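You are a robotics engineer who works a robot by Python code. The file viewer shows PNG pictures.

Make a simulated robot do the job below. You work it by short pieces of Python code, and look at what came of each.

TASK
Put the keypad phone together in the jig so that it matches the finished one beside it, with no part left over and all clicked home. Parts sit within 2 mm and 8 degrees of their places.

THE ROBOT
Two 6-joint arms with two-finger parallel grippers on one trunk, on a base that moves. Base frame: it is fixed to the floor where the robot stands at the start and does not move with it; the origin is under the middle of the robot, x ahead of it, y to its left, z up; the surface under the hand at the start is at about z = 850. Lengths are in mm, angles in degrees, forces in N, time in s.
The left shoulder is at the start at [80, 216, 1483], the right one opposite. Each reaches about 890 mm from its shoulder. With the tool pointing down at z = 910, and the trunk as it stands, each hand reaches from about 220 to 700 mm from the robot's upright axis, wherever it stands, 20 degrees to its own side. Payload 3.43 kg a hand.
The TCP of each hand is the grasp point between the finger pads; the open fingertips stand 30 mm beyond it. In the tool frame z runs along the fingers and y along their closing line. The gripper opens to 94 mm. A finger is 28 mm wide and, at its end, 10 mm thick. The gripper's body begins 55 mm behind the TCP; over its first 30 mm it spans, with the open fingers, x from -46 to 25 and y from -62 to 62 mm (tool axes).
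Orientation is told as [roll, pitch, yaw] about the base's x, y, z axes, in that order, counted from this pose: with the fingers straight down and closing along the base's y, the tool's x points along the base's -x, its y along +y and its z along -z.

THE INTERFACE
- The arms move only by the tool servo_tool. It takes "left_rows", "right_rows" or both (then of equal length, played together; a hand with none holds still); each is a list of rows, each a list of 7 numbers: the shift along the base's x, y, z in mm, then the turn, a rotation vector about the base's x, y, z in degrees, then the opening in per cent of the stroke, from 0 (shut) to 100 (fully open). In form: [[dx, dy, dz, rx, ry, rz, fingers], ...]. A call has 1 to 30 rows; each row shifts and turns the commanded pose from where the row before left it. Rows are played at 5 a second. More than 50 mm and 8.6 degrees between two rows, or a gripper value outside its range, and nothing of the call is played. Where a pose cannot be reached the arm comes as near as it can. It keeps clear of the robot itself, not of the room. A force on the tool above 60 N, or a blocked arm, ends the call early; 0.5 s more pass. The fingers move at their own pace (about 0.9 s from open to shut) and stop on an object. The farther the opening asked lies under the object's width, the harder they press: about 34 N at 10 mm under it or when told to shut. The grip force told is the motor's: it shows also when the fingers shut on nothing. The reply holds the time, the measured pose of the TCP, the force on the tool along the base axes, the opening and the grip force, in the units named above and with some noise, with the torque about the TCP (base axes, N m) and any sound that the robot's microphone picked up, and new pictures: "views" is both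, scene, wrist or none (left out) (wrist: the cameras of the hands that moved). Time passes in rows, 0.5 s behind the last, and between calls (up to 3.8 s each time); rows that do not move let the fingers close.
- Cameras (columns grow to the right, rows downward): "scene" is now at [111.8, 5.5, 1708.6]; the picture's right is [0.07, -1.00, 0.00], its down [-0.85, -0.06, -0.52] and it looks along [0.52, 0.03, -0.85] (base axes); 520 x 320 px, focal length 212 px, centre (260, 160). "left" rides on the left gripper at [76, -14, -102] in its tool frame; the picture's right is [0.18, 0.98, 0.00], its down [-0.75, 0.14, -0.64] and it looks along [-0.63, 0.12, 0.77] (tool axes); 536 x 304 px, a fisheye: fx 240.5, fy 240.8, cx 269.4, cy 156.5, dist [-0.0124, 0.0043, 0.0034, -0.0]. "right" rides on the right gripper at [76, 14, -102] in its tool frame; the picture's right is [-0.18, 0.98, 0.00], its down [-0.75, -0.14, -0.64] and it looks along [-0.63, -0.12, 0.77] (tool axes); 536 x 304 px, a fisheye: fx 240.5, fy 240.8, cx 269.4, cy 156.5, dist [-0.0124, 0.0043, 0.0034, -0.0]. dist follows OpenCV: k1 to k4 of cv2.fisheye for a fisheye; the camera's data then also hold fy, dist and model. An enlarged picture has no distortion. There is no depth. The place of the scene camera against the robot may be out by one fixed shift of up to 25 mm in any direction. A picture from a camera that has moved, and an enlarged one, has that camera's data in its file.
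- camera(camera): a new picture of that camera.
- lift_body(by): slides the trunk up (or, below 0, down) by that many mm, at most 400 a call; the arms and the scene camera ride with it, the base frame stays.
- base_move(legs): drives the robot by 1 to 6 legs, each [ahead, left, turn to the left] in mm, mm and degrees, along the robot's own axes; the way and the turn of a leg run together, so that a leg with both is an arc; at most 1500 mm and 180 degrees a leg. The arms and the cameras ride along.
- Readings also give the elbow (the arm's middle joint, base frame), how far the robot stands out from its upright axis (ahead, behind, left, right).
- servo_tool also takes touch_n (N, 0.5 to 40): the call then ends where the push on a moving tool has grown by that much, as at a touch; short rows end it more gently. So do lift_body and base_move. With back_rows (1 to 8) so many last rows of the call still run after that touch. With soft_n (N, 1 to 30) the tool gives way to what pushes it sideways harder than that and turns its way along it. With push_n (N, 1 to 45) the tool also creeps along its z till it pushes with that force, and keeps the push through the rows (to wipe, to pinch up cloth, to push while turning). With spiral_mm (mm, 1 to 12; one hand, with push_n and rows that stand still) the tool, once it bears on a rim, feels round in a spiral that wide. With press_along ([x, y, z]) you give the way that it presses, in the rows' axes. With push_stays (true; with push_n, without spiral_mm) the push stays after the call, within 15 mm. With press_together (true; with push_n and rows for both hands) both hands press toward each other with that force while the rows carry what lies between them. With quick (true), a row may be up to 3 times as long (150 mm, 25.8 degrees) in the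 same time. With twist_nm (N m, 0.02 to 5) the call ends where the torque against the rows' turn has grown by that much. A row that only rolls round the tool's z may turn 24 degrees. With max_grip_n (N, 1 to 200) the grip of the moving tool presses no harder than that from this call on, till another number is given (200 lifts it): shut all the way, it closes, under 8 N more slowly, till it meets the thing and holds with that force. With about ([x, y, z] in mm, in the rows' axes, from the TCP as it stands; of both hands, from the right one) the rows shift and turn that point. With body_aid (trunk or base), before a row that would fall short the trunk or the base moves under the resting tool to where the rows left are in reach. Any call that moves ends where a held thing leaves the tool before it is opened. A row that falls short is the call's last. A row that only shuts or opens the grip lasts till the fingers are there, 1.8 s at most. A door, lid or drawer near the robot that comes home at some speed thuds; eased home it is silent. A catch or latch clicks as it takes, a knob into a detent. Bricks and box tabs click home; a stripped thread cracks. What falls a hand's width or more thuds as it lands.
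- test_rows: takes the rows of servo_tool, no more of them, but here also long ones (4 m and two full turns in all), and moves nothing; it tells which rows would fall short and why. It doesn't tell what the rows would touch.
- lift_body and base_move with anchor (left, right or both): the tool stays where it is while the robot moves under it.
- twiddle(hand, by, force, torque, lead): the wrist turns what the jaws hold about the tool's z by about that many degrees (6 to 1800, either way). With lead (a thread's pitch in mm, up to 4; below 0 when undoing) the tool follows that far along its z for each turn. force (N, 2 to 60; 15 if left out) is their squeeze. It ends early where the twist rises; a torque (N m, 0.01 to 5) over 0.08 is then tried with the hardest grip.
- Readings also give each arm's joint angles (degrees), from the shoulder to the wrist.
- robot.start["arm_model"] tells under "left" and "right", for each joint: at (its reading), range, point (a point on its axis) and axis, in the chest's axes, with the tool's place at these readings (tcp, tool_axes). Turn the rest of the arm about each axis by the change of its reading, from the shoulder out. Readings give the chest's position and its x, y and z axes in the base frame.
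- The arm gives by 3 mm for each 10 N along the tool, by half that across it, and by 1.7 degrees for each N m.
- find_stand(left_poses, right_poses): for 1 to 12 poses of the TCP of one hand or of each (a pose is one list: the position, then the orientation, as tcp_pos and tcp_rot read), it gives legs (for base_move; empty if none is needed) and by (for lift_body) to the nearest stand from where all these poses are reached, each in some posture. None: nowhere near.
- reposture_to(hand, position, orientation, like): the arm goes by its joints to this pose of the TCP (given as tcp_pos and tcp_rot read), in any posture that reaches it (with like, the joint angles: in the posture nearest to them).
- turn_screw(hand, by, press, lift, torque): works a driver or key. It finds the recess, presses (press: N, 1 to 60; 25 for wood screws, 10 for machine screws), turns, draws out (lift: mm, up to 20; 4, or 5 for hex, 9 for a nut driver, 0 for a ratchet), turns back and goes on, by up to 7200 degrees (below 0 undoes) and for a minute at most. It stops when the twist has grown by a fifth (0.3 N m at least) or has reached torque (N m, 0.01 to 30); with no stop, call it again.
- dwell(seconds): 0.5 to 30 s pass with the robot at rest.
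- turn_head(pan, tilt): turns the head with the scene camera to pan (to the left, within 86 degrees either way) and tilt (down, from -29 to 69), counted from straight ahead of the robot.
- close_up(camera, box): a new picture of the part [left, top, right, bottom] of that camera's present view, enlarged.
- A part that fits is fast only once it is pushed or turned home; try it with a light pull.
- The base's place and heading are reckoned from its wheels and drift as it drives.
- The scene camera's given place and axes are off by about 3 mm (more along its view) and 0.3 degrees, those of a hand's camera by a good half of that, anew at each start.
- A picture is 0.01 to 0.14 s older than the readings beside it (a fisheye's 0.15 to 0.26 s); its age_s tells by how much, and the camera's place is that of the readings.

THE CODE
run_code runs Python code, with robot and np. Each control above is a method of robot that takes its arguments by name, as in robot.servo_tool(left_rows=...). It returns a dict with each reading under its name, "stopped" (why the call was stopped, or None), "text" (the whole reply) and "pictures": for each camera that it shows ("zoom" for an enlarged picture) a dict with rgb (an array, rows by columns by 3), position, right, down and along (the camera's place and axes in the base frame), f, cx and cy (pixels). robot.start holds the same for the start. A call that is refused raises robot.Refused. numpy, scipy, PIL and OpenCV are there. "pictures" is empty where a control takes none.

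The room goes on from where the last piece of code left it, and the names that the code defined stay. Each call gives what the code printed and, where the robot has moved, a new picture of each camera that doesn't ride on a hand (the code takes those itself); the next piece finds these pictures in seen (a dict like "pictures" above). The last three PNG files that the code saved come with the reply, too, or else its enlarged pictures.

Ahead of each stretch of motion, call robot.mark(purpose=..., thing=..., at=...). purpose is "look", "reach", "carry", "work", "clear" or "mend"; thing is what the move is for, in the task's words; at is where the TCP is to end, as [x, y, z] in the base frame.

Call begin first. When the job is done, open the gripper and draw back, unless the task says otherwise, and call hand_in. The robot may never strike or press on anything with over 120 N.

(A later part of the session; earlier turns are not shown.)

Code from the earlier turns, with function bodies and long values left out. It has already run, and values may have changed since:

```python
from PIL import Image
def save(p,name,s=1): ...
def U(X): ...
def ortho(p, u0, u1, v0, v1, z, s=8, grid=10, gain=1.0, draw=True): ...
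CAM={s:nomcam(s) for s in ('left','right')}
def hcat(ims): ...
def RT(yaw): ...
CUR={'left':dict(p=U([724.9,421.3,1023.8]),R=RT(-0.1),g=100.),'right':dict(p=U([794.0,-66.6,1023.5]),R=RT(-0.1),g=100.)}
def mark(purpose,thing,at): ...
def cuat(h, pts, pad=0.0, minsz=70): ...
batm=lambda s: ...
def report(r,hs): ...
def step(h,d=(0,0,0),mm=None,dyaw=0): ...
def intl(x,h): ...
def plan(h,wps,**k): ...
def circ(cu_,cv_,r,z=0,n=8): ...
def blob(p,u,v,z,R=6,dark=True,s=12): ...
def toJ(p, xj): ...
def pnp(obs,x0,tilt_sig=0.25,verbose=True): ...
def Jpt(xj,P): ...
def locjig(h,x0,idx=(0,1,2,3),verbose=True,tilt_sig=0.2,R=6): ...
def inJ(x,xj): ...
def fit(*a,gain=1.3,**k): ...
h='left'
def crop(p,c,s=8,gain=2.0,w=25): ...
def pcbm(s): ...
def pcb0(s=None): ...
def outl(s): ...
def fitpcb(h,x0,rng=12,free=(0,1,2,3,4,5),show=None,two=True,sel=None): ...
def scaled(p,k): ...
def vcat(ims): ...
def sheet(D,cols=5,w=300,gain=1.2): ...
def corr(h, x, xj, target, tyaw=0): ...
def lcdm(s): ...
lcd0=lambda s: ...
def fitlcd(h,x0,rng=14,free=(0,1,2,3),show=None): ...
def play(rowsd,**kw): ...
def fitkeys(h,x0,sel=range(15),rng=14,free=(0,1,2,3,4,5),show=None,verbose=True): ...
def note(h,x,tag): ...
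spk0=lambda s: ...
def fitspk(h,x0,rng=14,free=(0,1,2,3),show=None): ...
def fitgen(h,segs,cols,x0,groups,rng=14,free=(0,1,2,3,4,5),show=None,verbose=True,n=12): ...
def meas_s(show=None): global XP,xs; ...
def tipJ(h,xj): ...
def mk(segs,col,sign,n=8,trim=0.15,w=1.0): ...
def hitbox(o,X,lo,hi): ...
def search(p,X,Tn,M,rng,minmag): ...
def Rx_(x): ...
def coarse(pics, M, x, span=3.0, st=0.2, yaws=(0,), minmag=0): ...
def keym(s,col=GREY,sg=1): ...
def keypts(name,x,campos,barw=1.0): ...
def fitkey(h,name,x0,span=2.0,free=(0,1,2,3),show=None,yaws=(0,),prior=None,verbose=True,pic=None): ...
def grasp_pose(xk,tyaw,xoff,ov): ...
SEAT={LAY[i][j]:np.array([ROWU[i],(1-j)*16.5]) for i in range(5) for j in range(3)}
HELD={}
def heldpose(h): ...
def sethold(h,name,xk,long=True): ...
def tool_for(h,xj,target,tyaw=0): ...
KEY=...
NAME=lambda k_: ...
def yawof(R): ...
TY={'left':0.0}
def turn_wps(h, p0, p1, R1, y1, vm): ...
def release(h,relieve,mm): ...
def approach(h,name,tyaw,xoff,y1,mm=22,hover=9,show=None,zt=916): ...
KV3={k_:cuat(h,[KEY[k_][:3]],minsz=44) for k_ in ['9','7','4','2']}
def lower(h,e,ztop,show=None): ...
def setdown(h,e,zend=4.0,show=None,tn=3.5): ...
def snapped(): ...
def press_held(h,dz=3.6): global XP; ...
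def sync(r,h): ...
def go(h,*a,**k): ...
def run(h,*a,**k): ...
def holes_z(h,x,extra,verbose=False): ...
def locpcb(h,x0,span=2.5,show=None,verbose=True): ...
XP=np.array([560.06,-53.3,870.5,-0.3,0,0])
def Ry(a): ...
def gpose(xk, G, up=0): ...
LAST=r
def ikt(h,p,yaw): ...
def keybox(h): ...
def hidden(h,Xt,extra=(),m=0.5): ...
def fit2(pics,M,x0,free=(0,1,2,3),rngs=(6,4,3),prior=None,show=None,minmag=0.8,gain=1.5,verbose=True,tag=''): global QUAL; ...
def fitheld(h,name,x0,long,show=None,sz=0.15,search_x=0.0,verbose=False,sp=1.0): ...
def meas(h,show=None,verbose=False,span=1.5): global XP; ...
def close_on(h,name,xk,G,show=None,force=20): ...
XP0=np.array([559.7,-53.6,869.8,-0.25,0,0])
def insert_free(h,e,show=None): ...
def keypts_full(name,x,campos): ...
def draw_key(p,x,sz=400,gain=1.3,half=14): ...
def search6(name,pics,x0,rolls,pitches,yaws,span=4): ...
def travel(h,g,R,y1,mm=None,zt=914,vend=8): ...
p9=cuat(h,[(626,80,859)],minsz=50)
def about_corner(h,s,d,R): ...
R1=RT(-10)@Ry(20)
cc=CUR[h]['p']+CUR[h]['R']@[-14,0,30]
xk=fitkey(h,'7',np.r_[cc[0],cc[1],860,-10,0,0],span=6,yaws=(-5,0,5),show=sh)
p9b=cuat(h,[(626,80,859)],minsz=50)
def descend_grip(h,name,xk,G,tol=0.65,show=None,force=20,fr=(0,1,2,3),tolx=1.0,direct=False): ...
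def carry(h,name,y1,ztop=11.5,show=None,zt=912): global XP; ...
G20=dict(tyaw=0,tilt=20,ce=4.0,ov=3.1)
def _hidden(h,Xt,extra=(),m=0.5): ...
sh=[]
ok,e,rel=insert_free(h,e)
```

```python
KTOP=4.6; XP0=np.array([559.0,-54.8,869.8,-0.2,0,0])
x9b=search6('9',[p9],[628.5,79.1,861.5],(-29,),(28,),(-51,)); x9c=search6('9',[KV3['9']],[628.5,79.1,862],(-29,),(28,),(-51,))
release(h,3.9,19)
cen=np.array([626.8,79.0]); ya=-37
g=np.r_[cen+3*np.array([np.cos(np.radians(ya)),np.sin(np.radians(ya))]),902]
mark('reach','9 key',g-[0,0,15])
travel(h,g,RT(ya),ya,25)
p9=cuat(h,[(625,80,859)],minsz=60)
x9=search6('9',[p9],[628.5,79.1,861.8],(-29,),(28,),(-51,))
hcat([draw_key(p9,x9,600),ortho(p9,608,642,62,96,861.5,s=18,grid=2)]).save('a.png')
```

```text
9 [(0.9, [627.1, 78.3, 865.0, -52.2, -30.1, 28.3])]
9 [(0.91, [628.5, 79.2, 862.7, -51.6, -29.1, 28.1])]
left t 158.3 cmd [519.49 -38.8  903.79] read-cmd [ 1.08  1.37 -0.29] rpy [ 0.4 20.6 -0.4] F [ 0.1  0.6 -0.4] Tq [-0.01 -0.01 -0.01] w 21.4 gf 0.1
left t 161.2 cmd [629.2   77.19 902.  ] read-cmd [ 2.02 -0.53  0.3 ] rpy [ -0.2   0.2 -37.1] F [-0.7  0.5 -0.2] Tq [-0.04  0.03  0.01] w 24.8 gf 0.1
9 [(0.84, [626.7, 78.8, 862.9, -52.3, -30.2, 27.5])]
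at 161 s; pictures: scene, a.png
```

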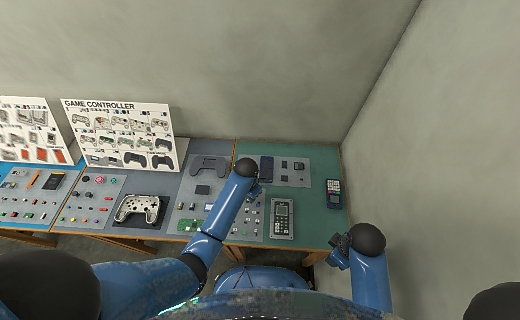

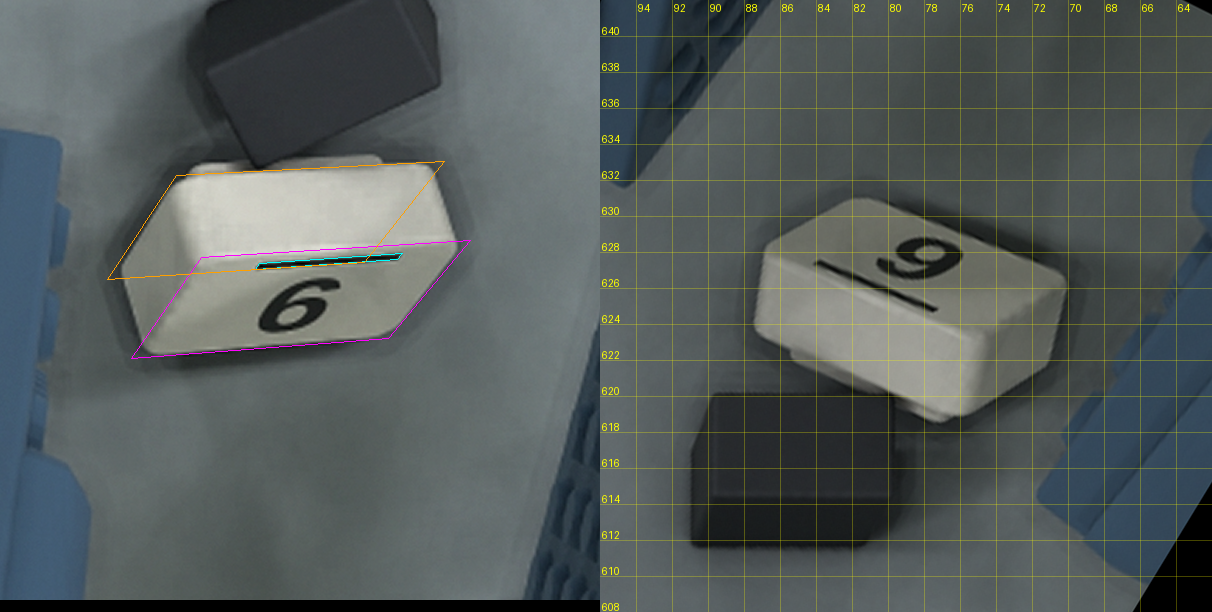

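```python
mark('work','9 key (lay it flat)',(632,69,887))
cen=np.array([625.7,78.8]); g=np.r_[cen+4.5*np.array([np.cos(np.radians(ya)),np.sin(np.radians(ya))]),887.3]
go(h,[(g+[0,0,6],RT(ya),None,5),(g,None,None,2.5)],still=1)
run(h,[step(h,mm=0),step(h)],max_grip_n=9)
a=cuat(h,[(625,79,859)],minsz=60)
go(h,[(g+[2.5,-8,0.2],None,None,3)],still=1)
run(h,[step(h,mm=26),step(h),step(h)])
b=cuat(h,[(628,71,859)],minsz=60)
hcat([Image.fromarray(np.clip(i['rgb']*1.4,0,255).astype(np.uint8)) for i in (a,b)]+[ortho(b,612,644,55,87,860.3,s=16.7,grid=2,gain=1.4)]).save('a.png')
```

```text
left t 162.9 cmd [629.29  76.09 887.3 ] read-cmd [1.74 1.51 0.  ] rpy [  0.1  -0.2 -37.1] F [-0.5 -0.3  0.3] Tq [-0.02  0.   -0.01] w 24.8 gf 0.0
left t 164.3 cmd [629.29  76.09 887.3 ] read-cmd [2.01 1.27 0.4 ] rpy [  0.1  -0.2 -37.1] F [0.  0.3 0.2] Tq [-0.02  0.01  0.  ] w 15.4 gf 8.4
left t 165.8 cmd [631.79  68.09 887.5 ] read-cmd [ 1.49  0.06 -1.  ] rpy [  0.1  -0.1 -37.1] F [-0.3 -0.5 -0.3] Tq [-0.02  0.02 -0.03] w 15.3 gf 7.2
left t 167.0 cmd [631.79  68.09 887.5 ] read-cmd [ 1.58  0.04 -1.2 ] rpy [  0.1  -0.1 -37.1] F [-0.5 -0.1 -1. ] Tq [-0.03 -0.02 -0.02] w 26.3 gf 0.0
at 167 s; pictures: scene, a.png
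```

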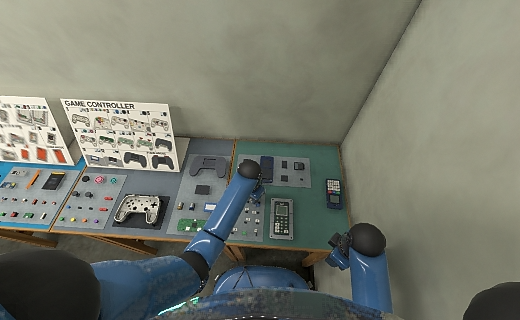

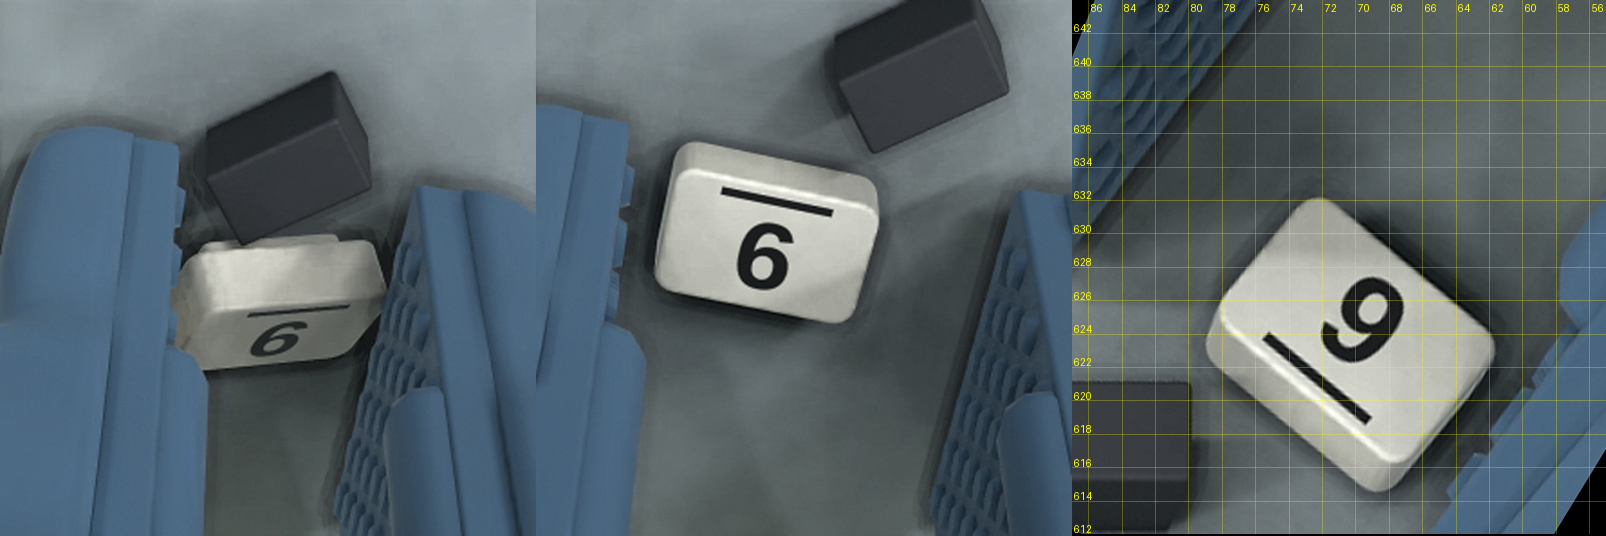

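```python
xk=fitkey(h,'9',[624.3,70,860.3,-40,0,0],span=2.5)
G=dict(tyaw=0,tilt=21.5,ce=4.3,ov=3.2)
g,R=gpose(xk,G); print(ikt(h,g,R)); mark('reach','9 key',g); TY[h]=xk[3]
sh=[]; x2=descend_grip(h,'9',xk,G,show=sh,direct=True,tolx=0.9)
if x2 is not None and 13.4<LAST['left_gripper_width']<15:
    e=carry(h,'9',0,show=sh); ok,e,rel=insert_free(h,e); print(ok)
hcat(sh[:3]).save('a.png')
```

```text
9 fit [624.26  69.89 860.28 -39.64   0.     0.  ] n 70/70 med 0.11 inl 1.00
(array([ -26.,   16.,    0.,   73.,   -5., -109.,  -15.]), 0.0)
left t 168.7 cmd [626.01  68.45 890.12] read-cmd [ 1.02  0.48 -1.52] rpy [ -0.3  21.3 -39.5] F [-0.3 -0.1  0. ] Tq [0. 0. 0.] w 26.3 gf 0.1
9 fit [624.96  68.79 860.63 -39.67   0.     0.  ] n 70/70 med 0.14 inl 1.00
  off (along pad, across, down) [-1.14 -0.25 -0.35]
left t 169.4 cmd [626.73  67.53 890.48] read-cmd [ 1.45  1.76 -0.68] rpy [ -0.3  21.3 -39.5] F [-0.4  0.1  0. ] Tq [ 0.02 -0.03  0.03] w 26.3 gf 0.0
9 fit [624.09  68.96 860.   -39.69   0.     0.  ] n 70/70 med 0.16 inl 1.00
  off (along pad, across, down) [ 0.79 -0.43  0.63]
left t 170.8 cmd [626.73  67.53 890.48] read-cmd [ 1.85  1.71 -0.88] rpy [ -0.3  21.3 -39.5] F [ 0.3 -0.1 -1.6] Tq [0.   0.   0.02] w 14.1 gf 18.8
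9 fit [624.37  69.27 860.16 -39.55  -0.31  -0.49] n 33/33 med 0.24 inl 1.00
  held [-8.28 -0.   29.31] w 14.1
left t 173.9 cmd [521.14 -71.17 911.59] read-cmd [ 0.07  0.91 -1.09] rpy [ 0.  22.1  0.1] F [ 0.4 -1.2  0.2] Tq [ 0.04  0.01 -0.03] w 14.1 gf 18.7
9 err [-0.56  0.11 10.7   0.43] | tool [-8.31 -0.01 29.22] tilt [-0.03  0.03] | pcb [559.53 -55.14 870.69  -0.48] q 1.00/1.00 n68 inJig [-0.33 -0.22  5.41 -0.18  2.  ]
left t 175.0 cmd [521.7  -71.28 908.5 ] read-cmd [ 0.26  1.33 -0.9 ] rpy [ 0.  22.1  0.1] F [ 0.2 -0.1 -0.3] Tq [-0.02  0.02  0.01] w 14.1 gf 18.7
9 err [-0.26  0.05  8.7   0.39] | tool [-8.31 -0.01 29.23] tilt [-0.03  0.05] | pcb [559.78 -55.17 869.59  -0.44] q 0.94/1.00 n68 inJig [-0.31 -0.23  5.41 -0.18  2.  ]
left t 177.7 cmd [521.91 -71.32 903.7 ] read-cmd [0.63 1.2  0.1 ] rpy [ 0.  22.1  0.1] F [ 0.1 -0.6  1.8] Tq [ 0.    0.   -0.01] w 14.1 gf 18.8
  >> stopped in row 11 (left hand): the force on the tool changed by as much as was asked; the commanded pose now lies on the row's line, as far along as the tool got ["stopped in row 11 (left hand): the force on the tool changed by as much as was asked; the commanded pose now lies on the row's line, as far along as the tool got"]
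9 err [ 0.28 -0.25  4.82  0.37] | tool [-8.32 -0.01 29.21] tilt [-0.02 -0.1 ] | pcb [560.11 -53.69 868.77  -0.41] q 1.00/1.00 n71 inJig [-0.23 -0.23  5.41 -0.14  2.  ]
left t 179.0 cmd [522.54 -70.12 900.2 ] read-cmd [ 0.38 -0.15  3.7 ] rpy [ 0.  22.1  0. ] F [-1.4  1.3  8.6] Tq [ 0.07  0.04 -0.01] w 14.1 gf 19.5
  >> None ['heard: snap']
9 err [ 0.35 -0.28  4.3   0.34] | tool [-8.35 -0.01 29.19] tilt [-0.02 -0.03] | pcb [560.08 -53.68 865.71  -0.46] q 1.00/1.00 n69 inJig [-0.24 -0.24  5.41 -0.12  2.  ]
True
at 179 s; pictures: scene, a.png
```

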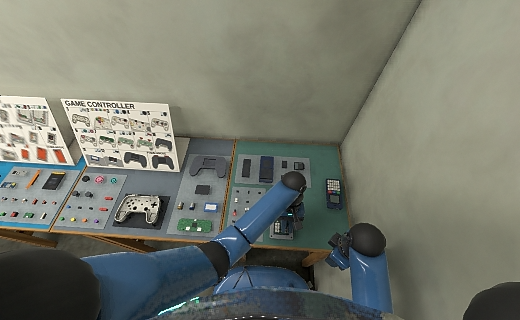

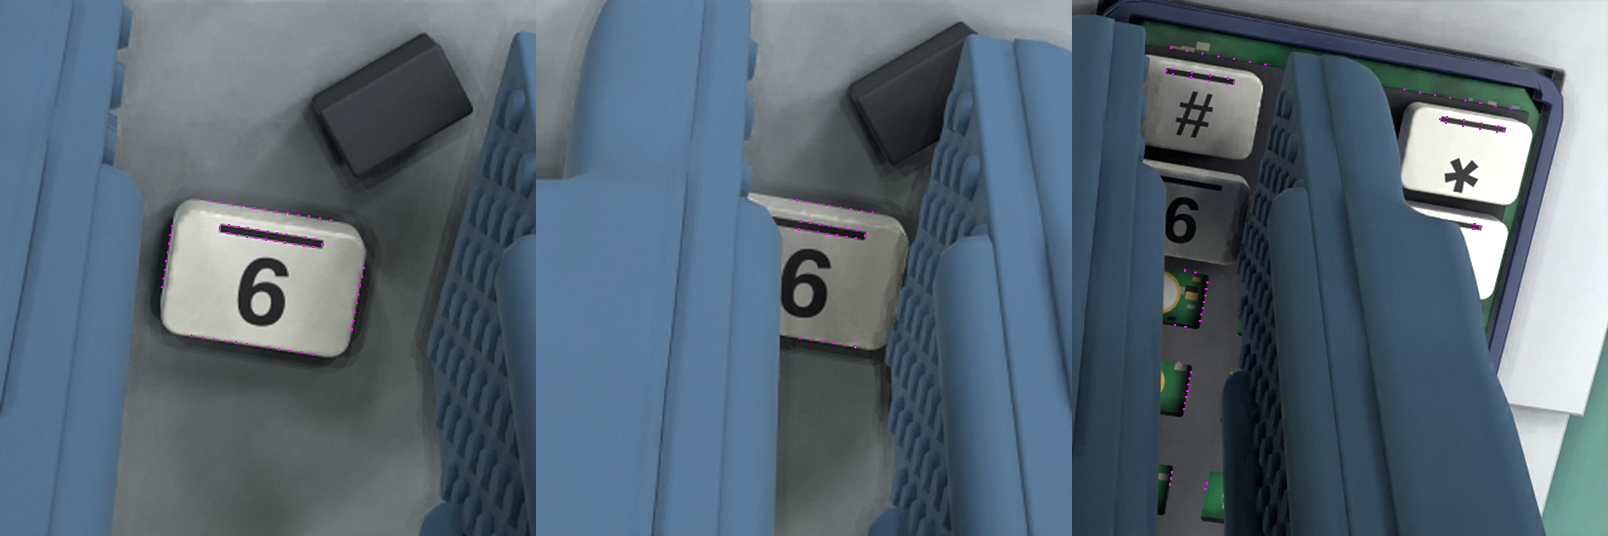

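```python
def rel_amt(): return float(np.clip(U(LAST[h+'_force'])[2]*0.36,0,4.2))
def approachG(h,name,G,y1,mm=22,up=10,show=None):
    k=KEY[name]; x0=np.array([*k[:4],0,0],float); g,R=gpose(x0,G,up+G['ov'])
    mark('reach',NAME(name),gpose(x0,G)[0]); print(ikt(h,g+[0,0,8],R))
    travel(h,g,R,y1,mm)
    return fitkey(h,name,x0,span=5,yaws=(-4,0,4),show=show)
release(h,rel_amt(),19)
sh=[]; xk=approachG(h,'6',G20,7,show=sh)
p=cuat(h,[xk[:3]+[-5,0,0]],minsz=60); hcat(sh+[ortho(p,566,598,69,101,861.5,s=16.7,grid=2,gain=1.4)]).save('a.png')
KV4={k_:cuat(h,[KEY[k_][:3]],minsz=50) for k_ in ['END','0','OK','5']}
sheet(KV4,4,400).save('b.png')
```

```text
left t 180.1 cmd [522.54 -70.12 903.3 ] read-cmd [ 0.4  -0.05  0.3 ] rpy [ 0.  22.1  0. ] F [ 0.1 -0.1 -0.2] Tq [-0.03  0.02  0.01] w 18.7 gf 0.2
(array([ -18.,    7.,    0.,   89.,    9., -113.,   27.]), 0.0)
left t 182.8 cmd [588.4   85.13 902.98] read-cmd [ 0.88 -1.33 -0.88] rpy [ 0.1 19.9  7.3] F [ 1.  -0.3  0. ] Tq [-0.   -0.01  0.03] w 21.9 gf 0.1
6 fit [586.14  86.3  859.71  12.53   0.     0.  ] n 62/62 med 0.16 inl 1.00
at 183 s; pictures: scene, a.png, b.png
```

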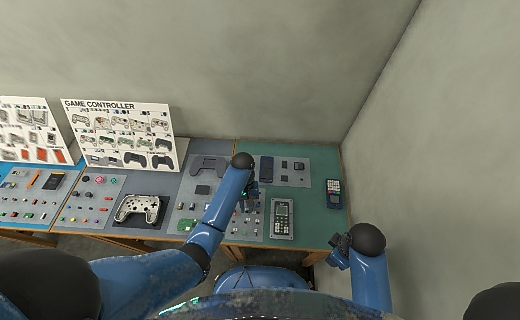

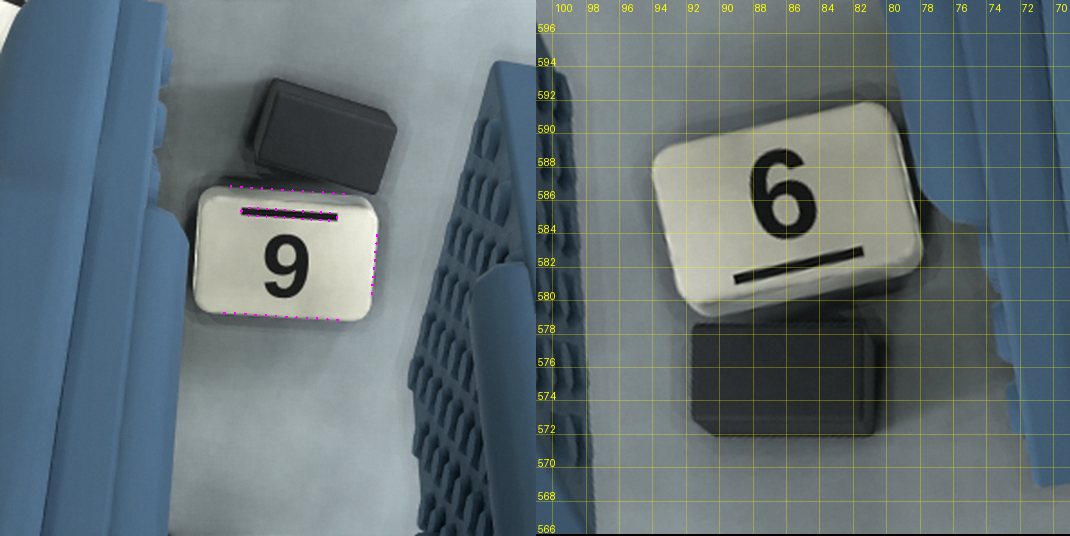

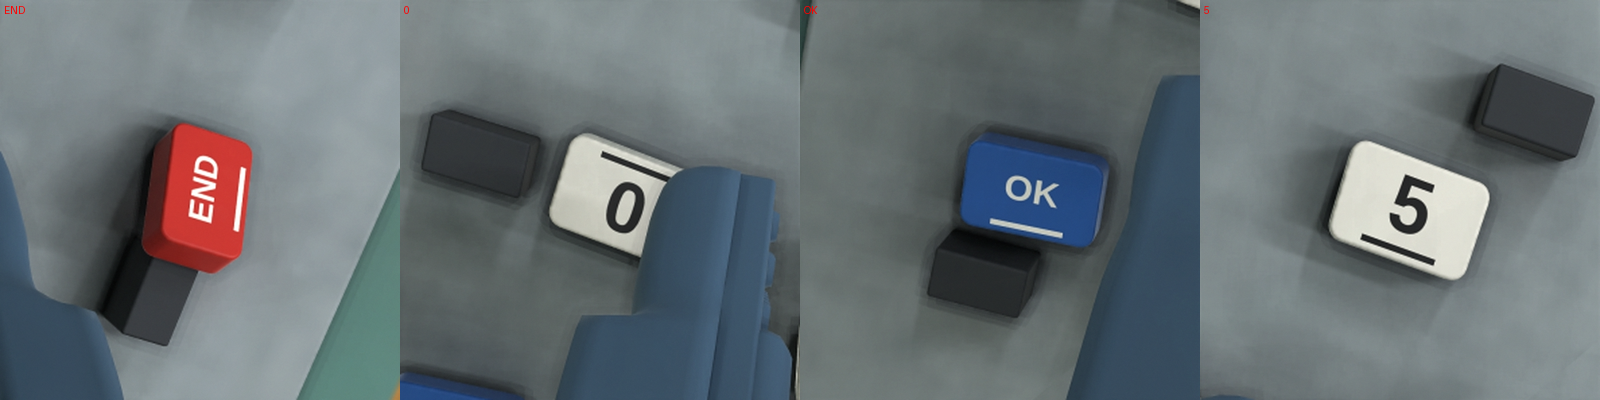

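```python
def close_on(h,name,xk,G,show=None,force=20):
    long=abs(np.cos(np.radians(G['tyaw'])))>0.7
    run(h,[step(h,mm=0),step(h)],max_grip_n=force)
    x2=fitheld(h,name,xk,long,show,0.2,1.5,True)
    sethold(h,name,x2,long); HELD[h]['G']=G; print('  held',HELD[h]['t'],'w',LAST[h+'_gripper_width'])
    return x2
def pick_place(name,xk,G,y1,direct=False,tolx=1.0):
    global e,ok
    sh=[]; x2=descend_grip(h,name,xk,G,show=sh,direct=direct,tolx=tolx); ok=False
    w=LAST['left_gripper_width']
    if x2 is not None and QUAL['inl']>0.85 and (13.4<w<15 if HELD[h]['long'] else 8.3<w<10.2):
        e=carry(h,name,y1,show=sh)
        if QUAL['inl']>0.85 and max(abs(e[0]),abs(e[1]))<3.5 and abs(e[3])<3: ok,e,_=insert_free(h,e)
    print('OK' if ok else 'NOT DONE'); hcat(sh[:3]).save('a.png')
pick_place('6',xk,dict(tyaw=-4,tilt=21.5,ce=4.3,ov=3.1),0)
```

```text
left t 184.9 cmd [588.39  86.64 889.65] read-cmd [-0.42 -0.45 -0.15] rpy [-0.1 21.7  8.1] F [ 0.8 -0.7  0.1] Tq [ 0.02  0.02 -0.03] w 21.9 gf 0.0
6 fit [587.3   85.43 859.71  12.39   0.     0.  ] n 62/62 med 0.16 inl 1.00
  off (along pad, across, down) [-1.12 -0.99  0.  ]
left t 185.6 cmd [589.64  85.82 889.65] read-cmd [0.23 0.33 0.35] rpy [ 0.  21.8  8.2] F [ 0.1 -0.1  0.1] Tq [-0.01 -0.01  0.02] w 21.9 gf 0.1
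6 fit [587.4   84.58 860.08  12.42   0.     0.  ] n 62/62 med 0.18 inl 1.00
  off (along pad, across, down) [-0.03 -0.91 -0.36]
left t 186.6 cmd [589.64  85.82 889.65] read-cmd [0.21 0.14 1.55] rpy [ 0.  21.8  8.2] F [-1.3 -0.4  0.9] Tq [0.01 0.07 0.02] w 13.8 gf 18.7
6 fit [587.98  85.56 860.15   8.06  -0.02  -0.33] n 32/32 med 0.41 inl 0.88
  held [-9.4  -0.02 28.01] w 13.8
left t 190.0 cmd [531.79 -71.19 910.79] read-cmd [ 0.1  -0.7  -0.29] rpy [-0.1 21.9 -0.3] F [0.8 0.3 1.7] Tq [0.03 0.01 0.01] w 13.7 gf 18.9
6 err [-2.05 -1.48 13.16  0.14] | tool [-9.39 -0.01 27.97] tilt [-0.12 -0.37] | pcb [561.33 -53.57 868.18  -0.54] q 1.00/0.97 n118 inJig [-0.22 -0.19  5.4  -0.08  2.  ]
left t 191.0 cmd [533.84 -69.71 905.23] read-cmd [-1.9  -0.17 -0.13] rpy [-0.1 21.9 -0.3] F [ 0.  -0.4 -1.4] Tq [-0.02  0.01  0.01] w 13.7 gf 18.5
6 err [0.59 0.08 7.75 0.14] | tool [-9.39 -0.02 27.97] tilt [-0.12 -0.38] | pcb [560.73 -53.63 868.02  -0.54] q 1.00/0.97 n121 inJig [-0.17 -0.26  5.41 -0.15  2.  ]
left t 192.8 cmd [533.37 -69.78 901.38] read-cmd [-0.28 -0.55  3.52] rpy [-0.1 21.9 -0.3] F [-0.5  0.2  1.3] Tq [-0.03  0.01  0.01] w 13.8 gf 19.3
  >> stopped in row 6 (left hand): the force on the tool changed by as much as was asked; the commanded pose now lies on the row's line, as far along as the tool got ["stopped in row 6 (left hand): the force on the tool changed by as much as was asked; the commanded pose now lies on the row's line, as far along as the tool got"]
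6 err [ 0.33 -0.03  5.78  0.15] | tool [-9.41 -0.01 27.93] tilt [-0.12 -0.51] | pcb [560.3  -54.16 869.7   -0.6 ] q 1.00/0.97 n122 inJig [-0.13 -0.14  5.41 -0.17  2.  ]
NOT DONE
at 193 s; pictures: scene, a.png
```

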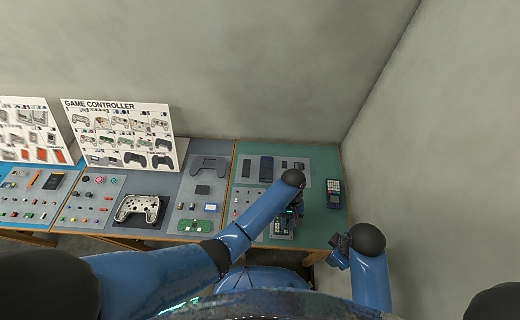

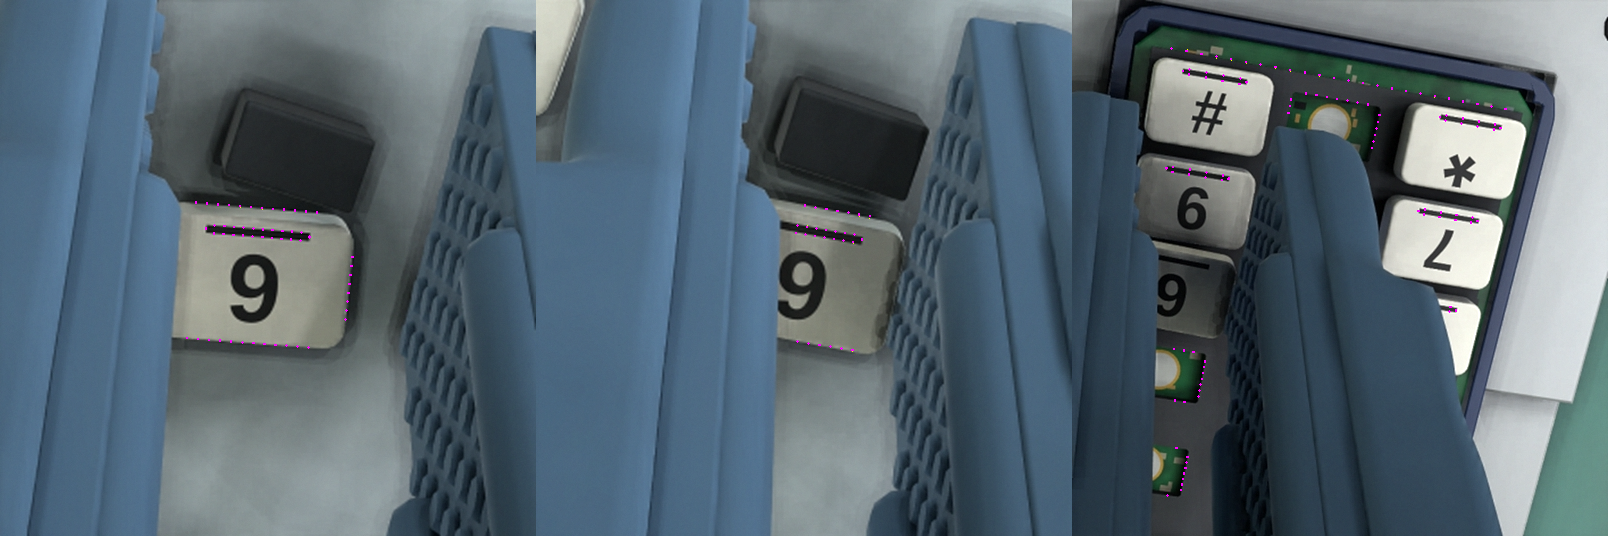

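```python
def unrim(h,e):
    d=-e[:2]; n=np.linalg.norm(d); d=d/max(n,1e-6)*np.clip(n*1.2,0.5,1.2)
    run(h,[step(h,(d[0]*.5,d[1]*.5,0.25)),step(h,(d[0]*.5,d[1]*.5,0))]+[step(h,(0,0,-0.45)) for _ in range(4)]+[step(h),step(h)],touch_n=3.5)
    return meas(h,span=2.5)
e=unrim(h,e)
if e[2]<5.4: ok,e=press_held(h); print(ok)
```

```text
left t 194.4 cmd [532.6  -70.28 903.35] read-cmd [0.73 1.03 1.05] rpy [-0.1 21.9 -0.3] F [-0.  -1.1  1.8] Tq [-0.01  0.04  0.03] w 13.8 gf 18.9
  >> stopped in row 6 (left hand): the force on the tool changed by as much as was asked; the commanded pose now lies on the row's line, as far along as the tool got ["stopped in row 6 (left hand): the force on the tool changed by as much as was asked; the commanded pose now lies on the row's line, as far along as the tool got"]
6 err [0.34 0.24 5.67 0.27] | tool [-9.42 -0.01 27.93] tilt [-0.12 -0.51] | pcb [560.56 -53.41 869.3   -0.71] q 1.00/0.97 n120 inJig [-0.01  0.13  5.41 -0.26  2.  ]
at 194 s; pictures: scene, 502_zoom.png, 503_zoom.png, 504_zoom.png
```

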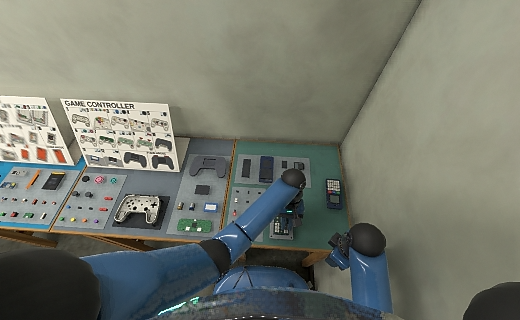

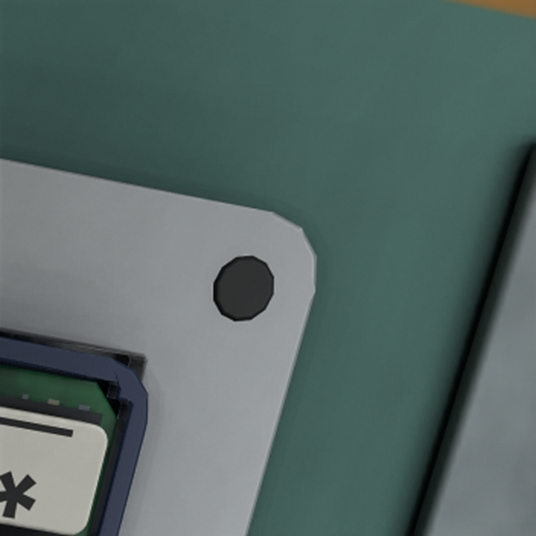

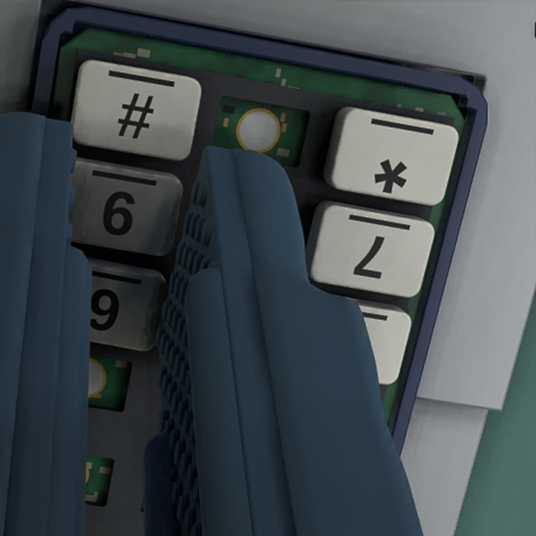

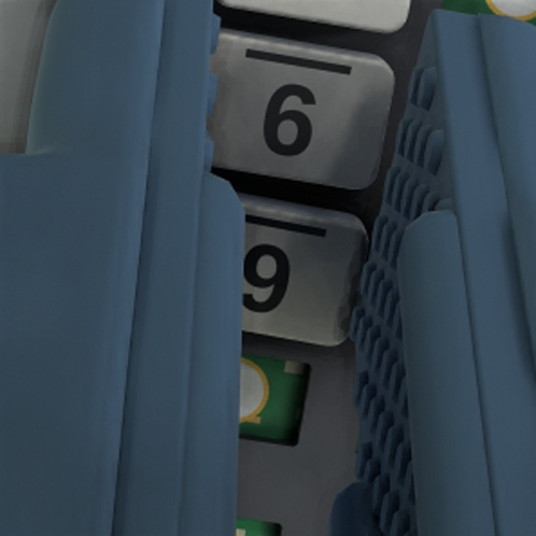

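```python
sh=[]
for i in range(2):
    x_=fitheld(h,'6',heldpose(h),True,sh if i==0 else None,sz=3,verbose=True,sp=0.2); print(inJ(x_,XP),intl(x_,h))
x_=fitkey(h,'9',np.r_[Jpt(XP,[*SEAT['9'],4.6]),XP[3],0,0],span=0.8,show=sh); print(inJ(x_,XP))
hcat(sh).save('a.png')
```

```text
6 fit [531.57 -69.32 875.39  -0.35  -0.11  -0.26] n 31/31 med 0.38 inl 0.97
[-28.79 -16.27   6.09   0.36] [-9.19 -0.03 27.58]
6 fit [531.57 -69.32 875.38  -0.35  -0.11  -0.26] n 31/31 med 0.37 inl 0.97
[-28.79 -16.27   6.09   0.36] [-9.19 -0.03 27.58]
9 fit [519.2  -69.55 875.1   -0.59   0.     0.  ] n 58/58 med 0.20 inl 1.00
[-41.16 -16.66   5.8    0.13]
at 194 s; pictures: a.png
```

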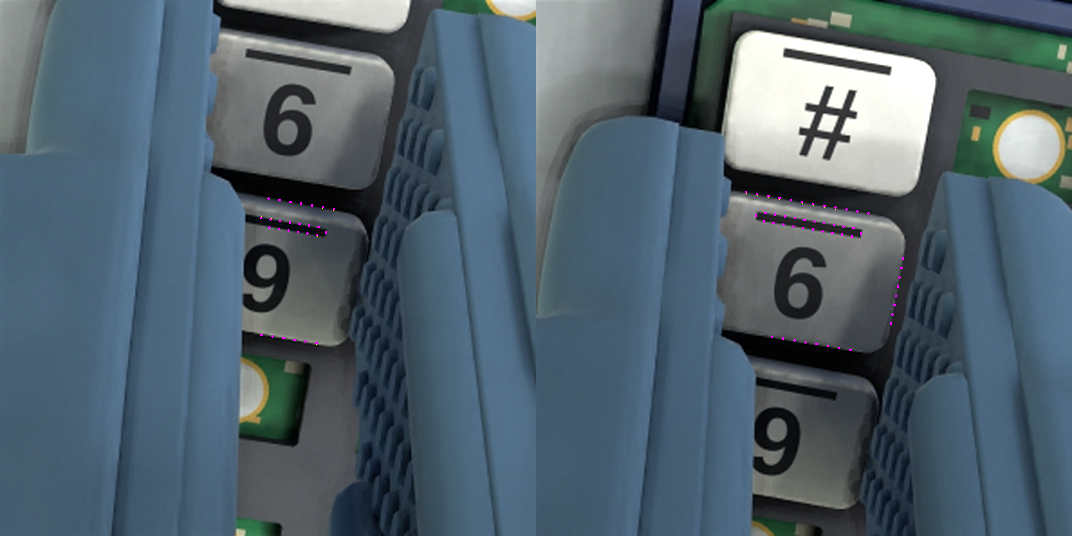

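```python
ok,e=press_held(h,3.2); print(ok)
```

```text
left t 195.5 cmd [533.33 -69.25 901.2 ] read-cmd [ 0.07 -0.21  2.9 ] rpy [-0.2 21.9 -0.3] F [-0.6 -0.5  6.1] Tq [-0.03  0.05  0.03] w 13.8 gf 18.7
6 err [0.38 0.12 5.61 0.25] | tool [-9.42 -0.   27.93] tilt [-0.22 -0.57] | pcb [560.52 -53.32 866.17  -0.66] q 0.99/0.97 n121 inJig [ 0.02  0.01  5.41 -0.31  2.  ]
False
at 196 s; pictures: scene, 511_zoom.png, 512_zoom.png, 513_zoom.png
```

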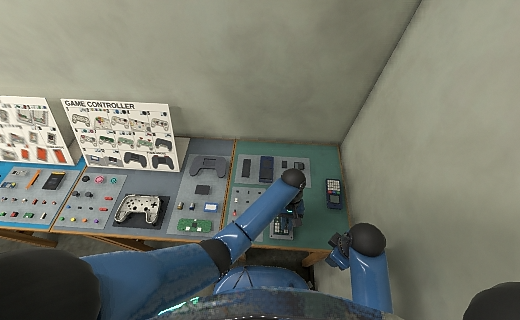

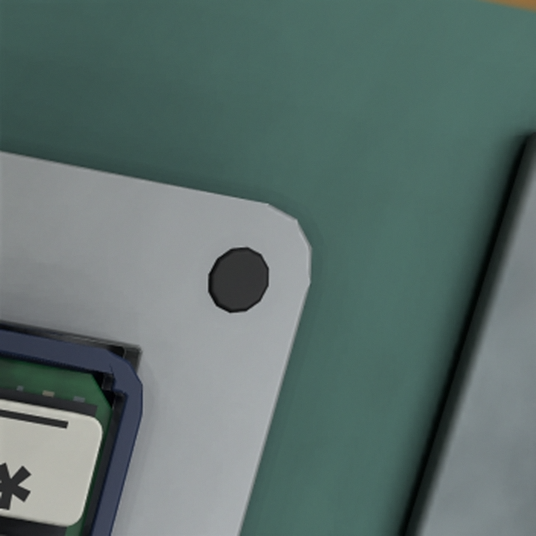

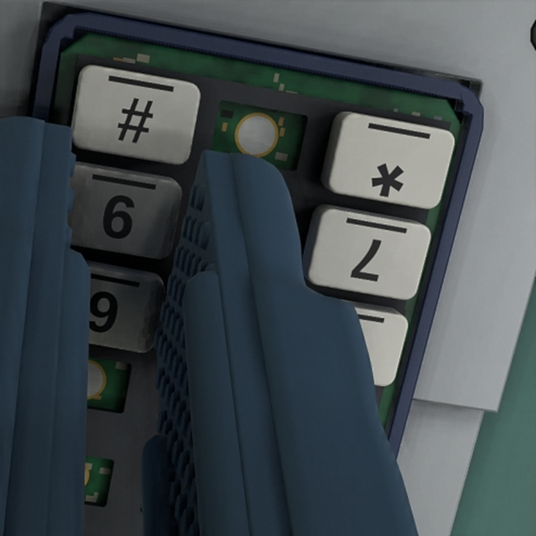

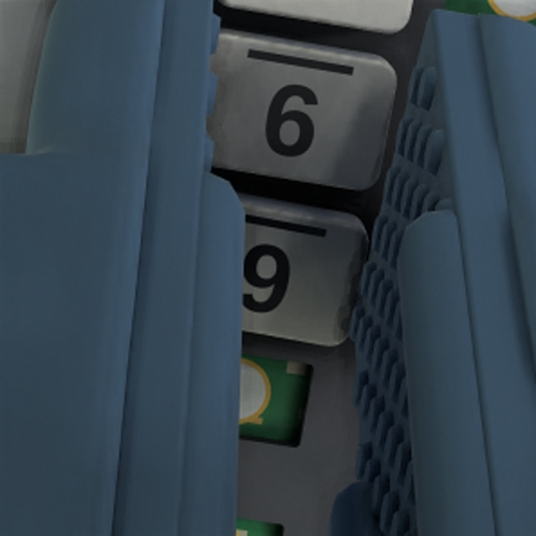

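```python
ok,e=press_held(h,1.8); print(ok)
```

```text
left t 196.6 cmd [533.33 -69.25 899.4 ] read-cmd [ 0.07 -0.21  4.5 ] rpy [-0.1 21.9 -0.3] F [-1.7  1.3 11.7] Tq [0.06 0.04 0.02] w 13.8 gf 18.7
  >> None ['heard: snap']
6 err [0.47 0.06 5.36 0.2 ] | tool [-9.45 -0.   27.91] tilt [-0.13 -0.41] | pcb [560.45 -53.19 864.63  -0.65] q 0.99/1.00 n123 inJig [-0.03  0.02  5.4  -0.26  2.  ]
True
at 197 s; pictures: scene, 517_zoom.png, 518_zoom.png, 519_zoom.png
```

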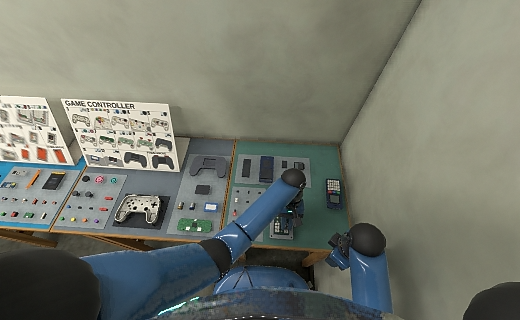

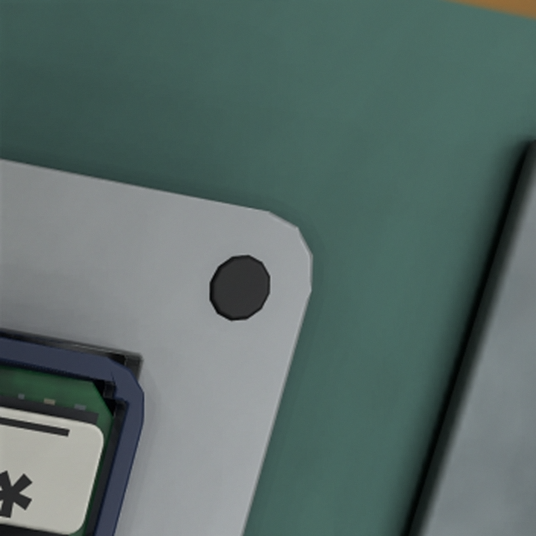

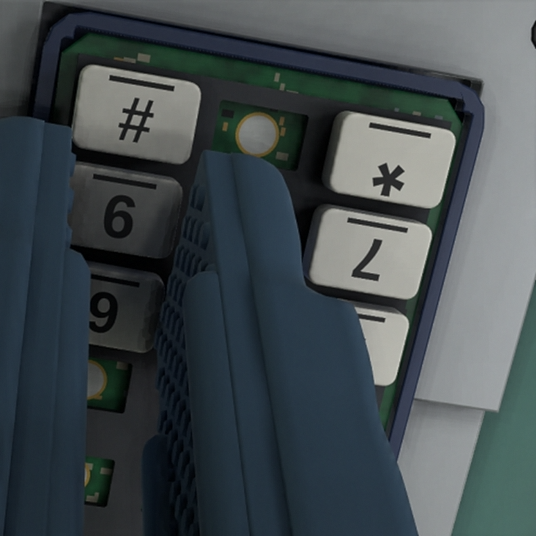

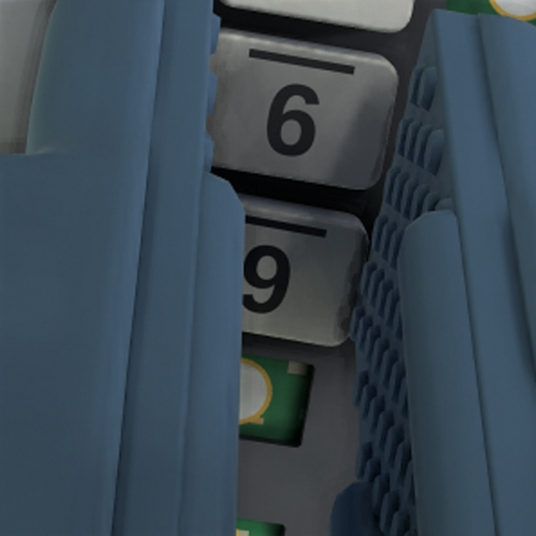

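```python
def insert_free(h,e,show=None):
    e=lower(h,e,7.7)
    for i in range(2):
        if max(abs(e[0]),abs(e[1]))>0.65: e=lower(h,e,min(e[2],7.4))
    e=setdown(h,e,zend=3.9)
    if snapped(): print('snapped on setting down'); return True,e,0.8
    if e[2]<5.4 or (e[2]<5.9 and max(abs(e[0]),abs(e[1]))<0.5):
        ok,e=press_held(h,4.2)
        if not ok and U(LAST[h+'_force'])[2]<10.5: ok,e=press_held(h,1.8)
        return ok,e,3.4
    return False,e,0
XP0=np.array([560.4,-53.5,869.4,-0.4,0,0])
release(h,rel_amt(),19)
GS=dict(tyaw=90,tilt=19,ce=5.8,ov=3.1)
sh=[]; xk=approachG(h,'0',GS,89,mm=17,show=sh)
p=cuat(h,[xk[:3]+[0,-7,0]],minsz=64); hcat(sh+[ortho(p,560,592,31,65,861.5,s=16.7,grid=2,gain=1.4)]).save('a.png')
KV5={k_:cuat(h,[KEY[k_][:3]],minsz=50) for k_ in ['OK','1','3']}
sheet(KV5,3,400).save('b.png')
```

```text
left t 198.8 cmd [533.33 -69.25 903.6 ] read-cmd [-0.06 -0.5   0.8 ] rpy [-0.2 21.9 -0. ] F [-0.6  0.3  0.4] Tq [ 0.01 -0.01  0.  ] w 18.9 gf 0.1
(array([-17.,  -7.,   0., 104.,  18., -91., 107.]), 0.0)
left t 202.9 cmd [577.04  57.13 902.92] read-cmd [-0.19  0.51  1.28] rpy [ 0.3 19.  88.9] F [0.3 0.3 1.5] Tq [-0.   -0.01  0.02] w 17.2 gf 0.1
0 fit [578.25  55.64 859.18  -4.29   0.     0.  ] n 54/54 med 0.15 inl 1.00
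at 203 s; pictures: scene, a.png, b.png
```

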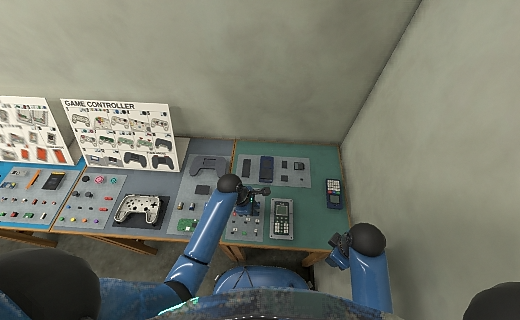

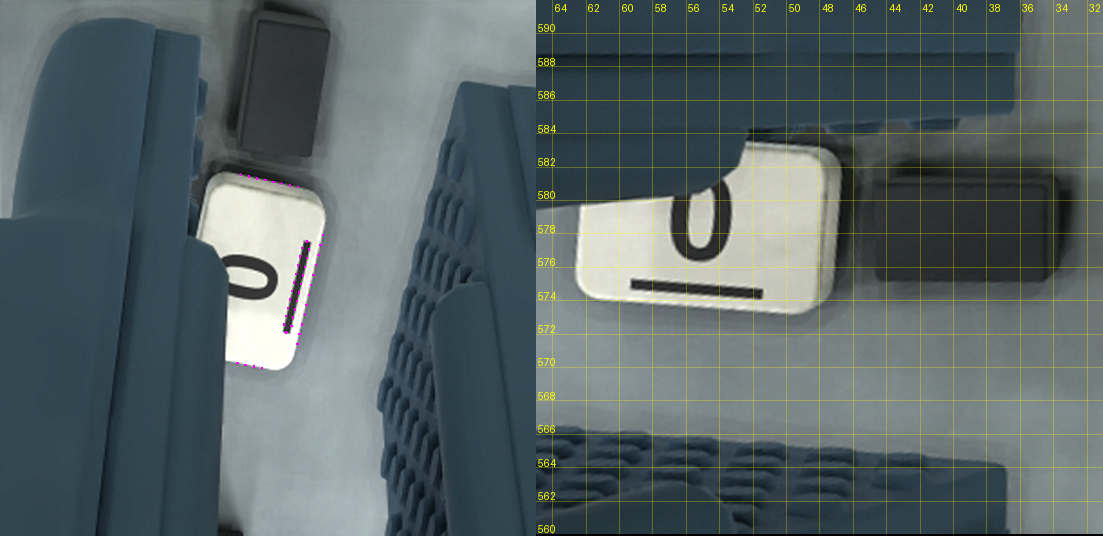

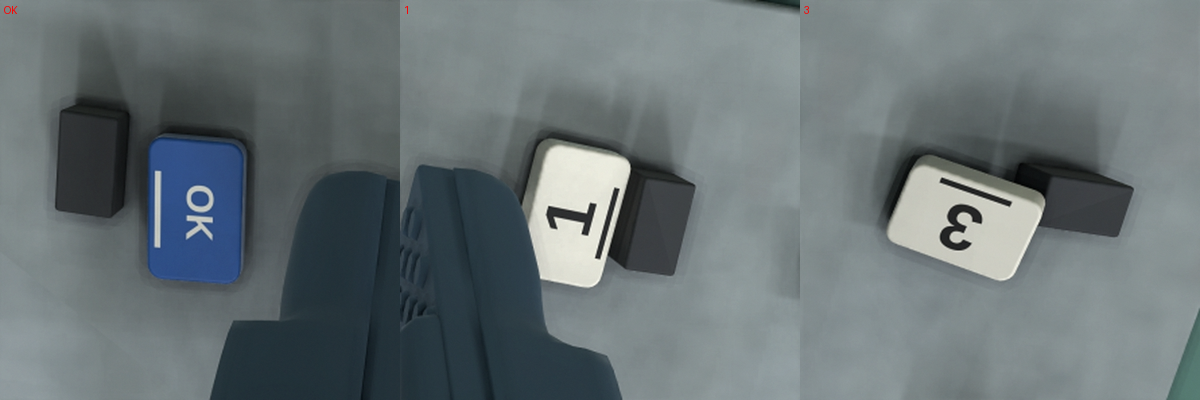

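```python
pick_place('0',xk,GS,90,tolx=1.1)
```

```text
left t 205.0 cmd [578.42  57.97 889.01] read-cmd [-2.09  0.44 -0.61] rpy [-0.2 18.9 86. ] F [ 0.2  0.5 -0.4] Tq [-0.02  0.03  0.01] w 17.2 gf 0.0
0 fit [578.72  55.75 858.87  -4.34   0.     0.  ] n 57/57 med 0.22 inl 1.00
  off (along pad, across, down) [-0.09 -0.34  0.31]
left t 206.2 cmd [578.42  57.97 889.01] read-cmd [-1.89  0.42 -0.71] rpy [-0.2 18.9 86. ] F [ 0.5 -0.3  0.5] Tq [0.01 0.01 0.  ] w 9.0 gf 20.5
0 fit [578.33  55.75 859.28  -3.93   0.63  -0.17] n 32/32 med 0.56 inl 1.00
  held [-7.52  0.04 28.84] w 9.0
left t 209.1 cmd [507.45 -50.58 910.6 ] read-cmd [0.12 1.07 0.2 ] rpy [-0.  19.7 89.4] F [-1.2  0.3 -0.2] Tq [-0.03  0.01  0.  ] w 9.0 gf 20.0
0 err [-0.99  0.67 12.05 -0.17] | tool [-7.42  0.03 28.68] tilt [0.02 0.01] | pcb [561.38 -54.33 869.13  -0.44] q 0.88/1.00 n283 inJig [ 0.22 -0.09  5.44 -0.15  3.  ]
left t 210.2 cmd [508.44 -51.25 906.24] read-cmd [ 0.09  0.51 -0.04] rpy [-0.  19.7 89.4] F [ 0.4 -0.1 -0.3] Tq [-0.03  0.01 -0.01] w 9.0 gf 20.4
0 err [ 0.01 -1.13  8.57 -0.15] | tool [-7.42  0.03 28.68] tilt [0.02 0.01] | pcb [561.38 -53.22 868.31  -0.46] q 0.88/1.00 n270 inJig [ 0.24 -0.06  5.46 -0.2   3.  ]
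left t 211.3 cmd [508.43 -50.12 905.07] read-cmd [-1.3  -2.16 -0.07] rpy [-0.  19.7 89.4] F [-0.4 -0.  -0.1] Tq [-0.02 -0.05 -0.02] w 9.0 gf 20.5
0 err [-0.39 -0.71  6.68 -0.16] | tool [-7.42  0.03 28.68] tilt [0.01 0.01] | pcb [561.76 -52.5  869.03  -0.45] q 0.88/1.00 n267 inJig [ 0.24 -0.07  5.46 -0.19  3.  ]
left t 212.0 cmd [508.81 -49.41 905.07] read-cmd [-2.51  0.25  0.33] rpy [ 0.  19.8 89.4] F [-0.  -0.1  0.2] Tq [0.02 0.03 0.01] w 9.0 gf 20.5
0 err [-0.6   0.42  6.82 -0.18] | tool [-7.42  0.03 28.68] tilt [-0.11  0.01] | pcb [562.35 -52.96 868.86  -0.43] q 0.88/1.00 n272 inJig [ 0.2  -0.06  5.44 -0.16  3.  ]
left t 213.8 cmd [509.29 -49.74 902.15] read-cmd [-1.   -0.47  1.05] rpy [ 0.  19.8 89.4] F [-0.7 -0.   3.1] Tq [-0.03  0.01 -0.01] w 9.0 gf 20.5
0 err [ 0.35  0.34  4.95 -0.01] | tool [-7.42  0.03 28.68] tilt [-0.04  0.01] | pcb [561.87 -53.36 867.77  -0.59] q 0.92/1.00 n246 inJig [ 0.17  0.04  5.45 -0.32  2.  ]
left t 214.9 cmd [509.29 -49.74 897.95] read-cmd [-1.24 -0.74  5.05] rpy [-0.2 19.5 89.4] F [-1.4  0.9 12.1] Tq [ 0.04  0.06 -0.01] w 9.0 gf 20.7
  >> None ['heard: snap']
0 err [ 0.28  0.18  4.67 -0.04] | tool [-7.42  0.03 28.67] tilt [ 0.15 -0.17] | pcb [562.07 -52.94 863.88  -0.5 ] q 0.89/1.00 n259 inJig [ 0.11  0.06  5.45 -0.28  3.  ]
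OK
at 215 s; pictures: scene, a.png
```

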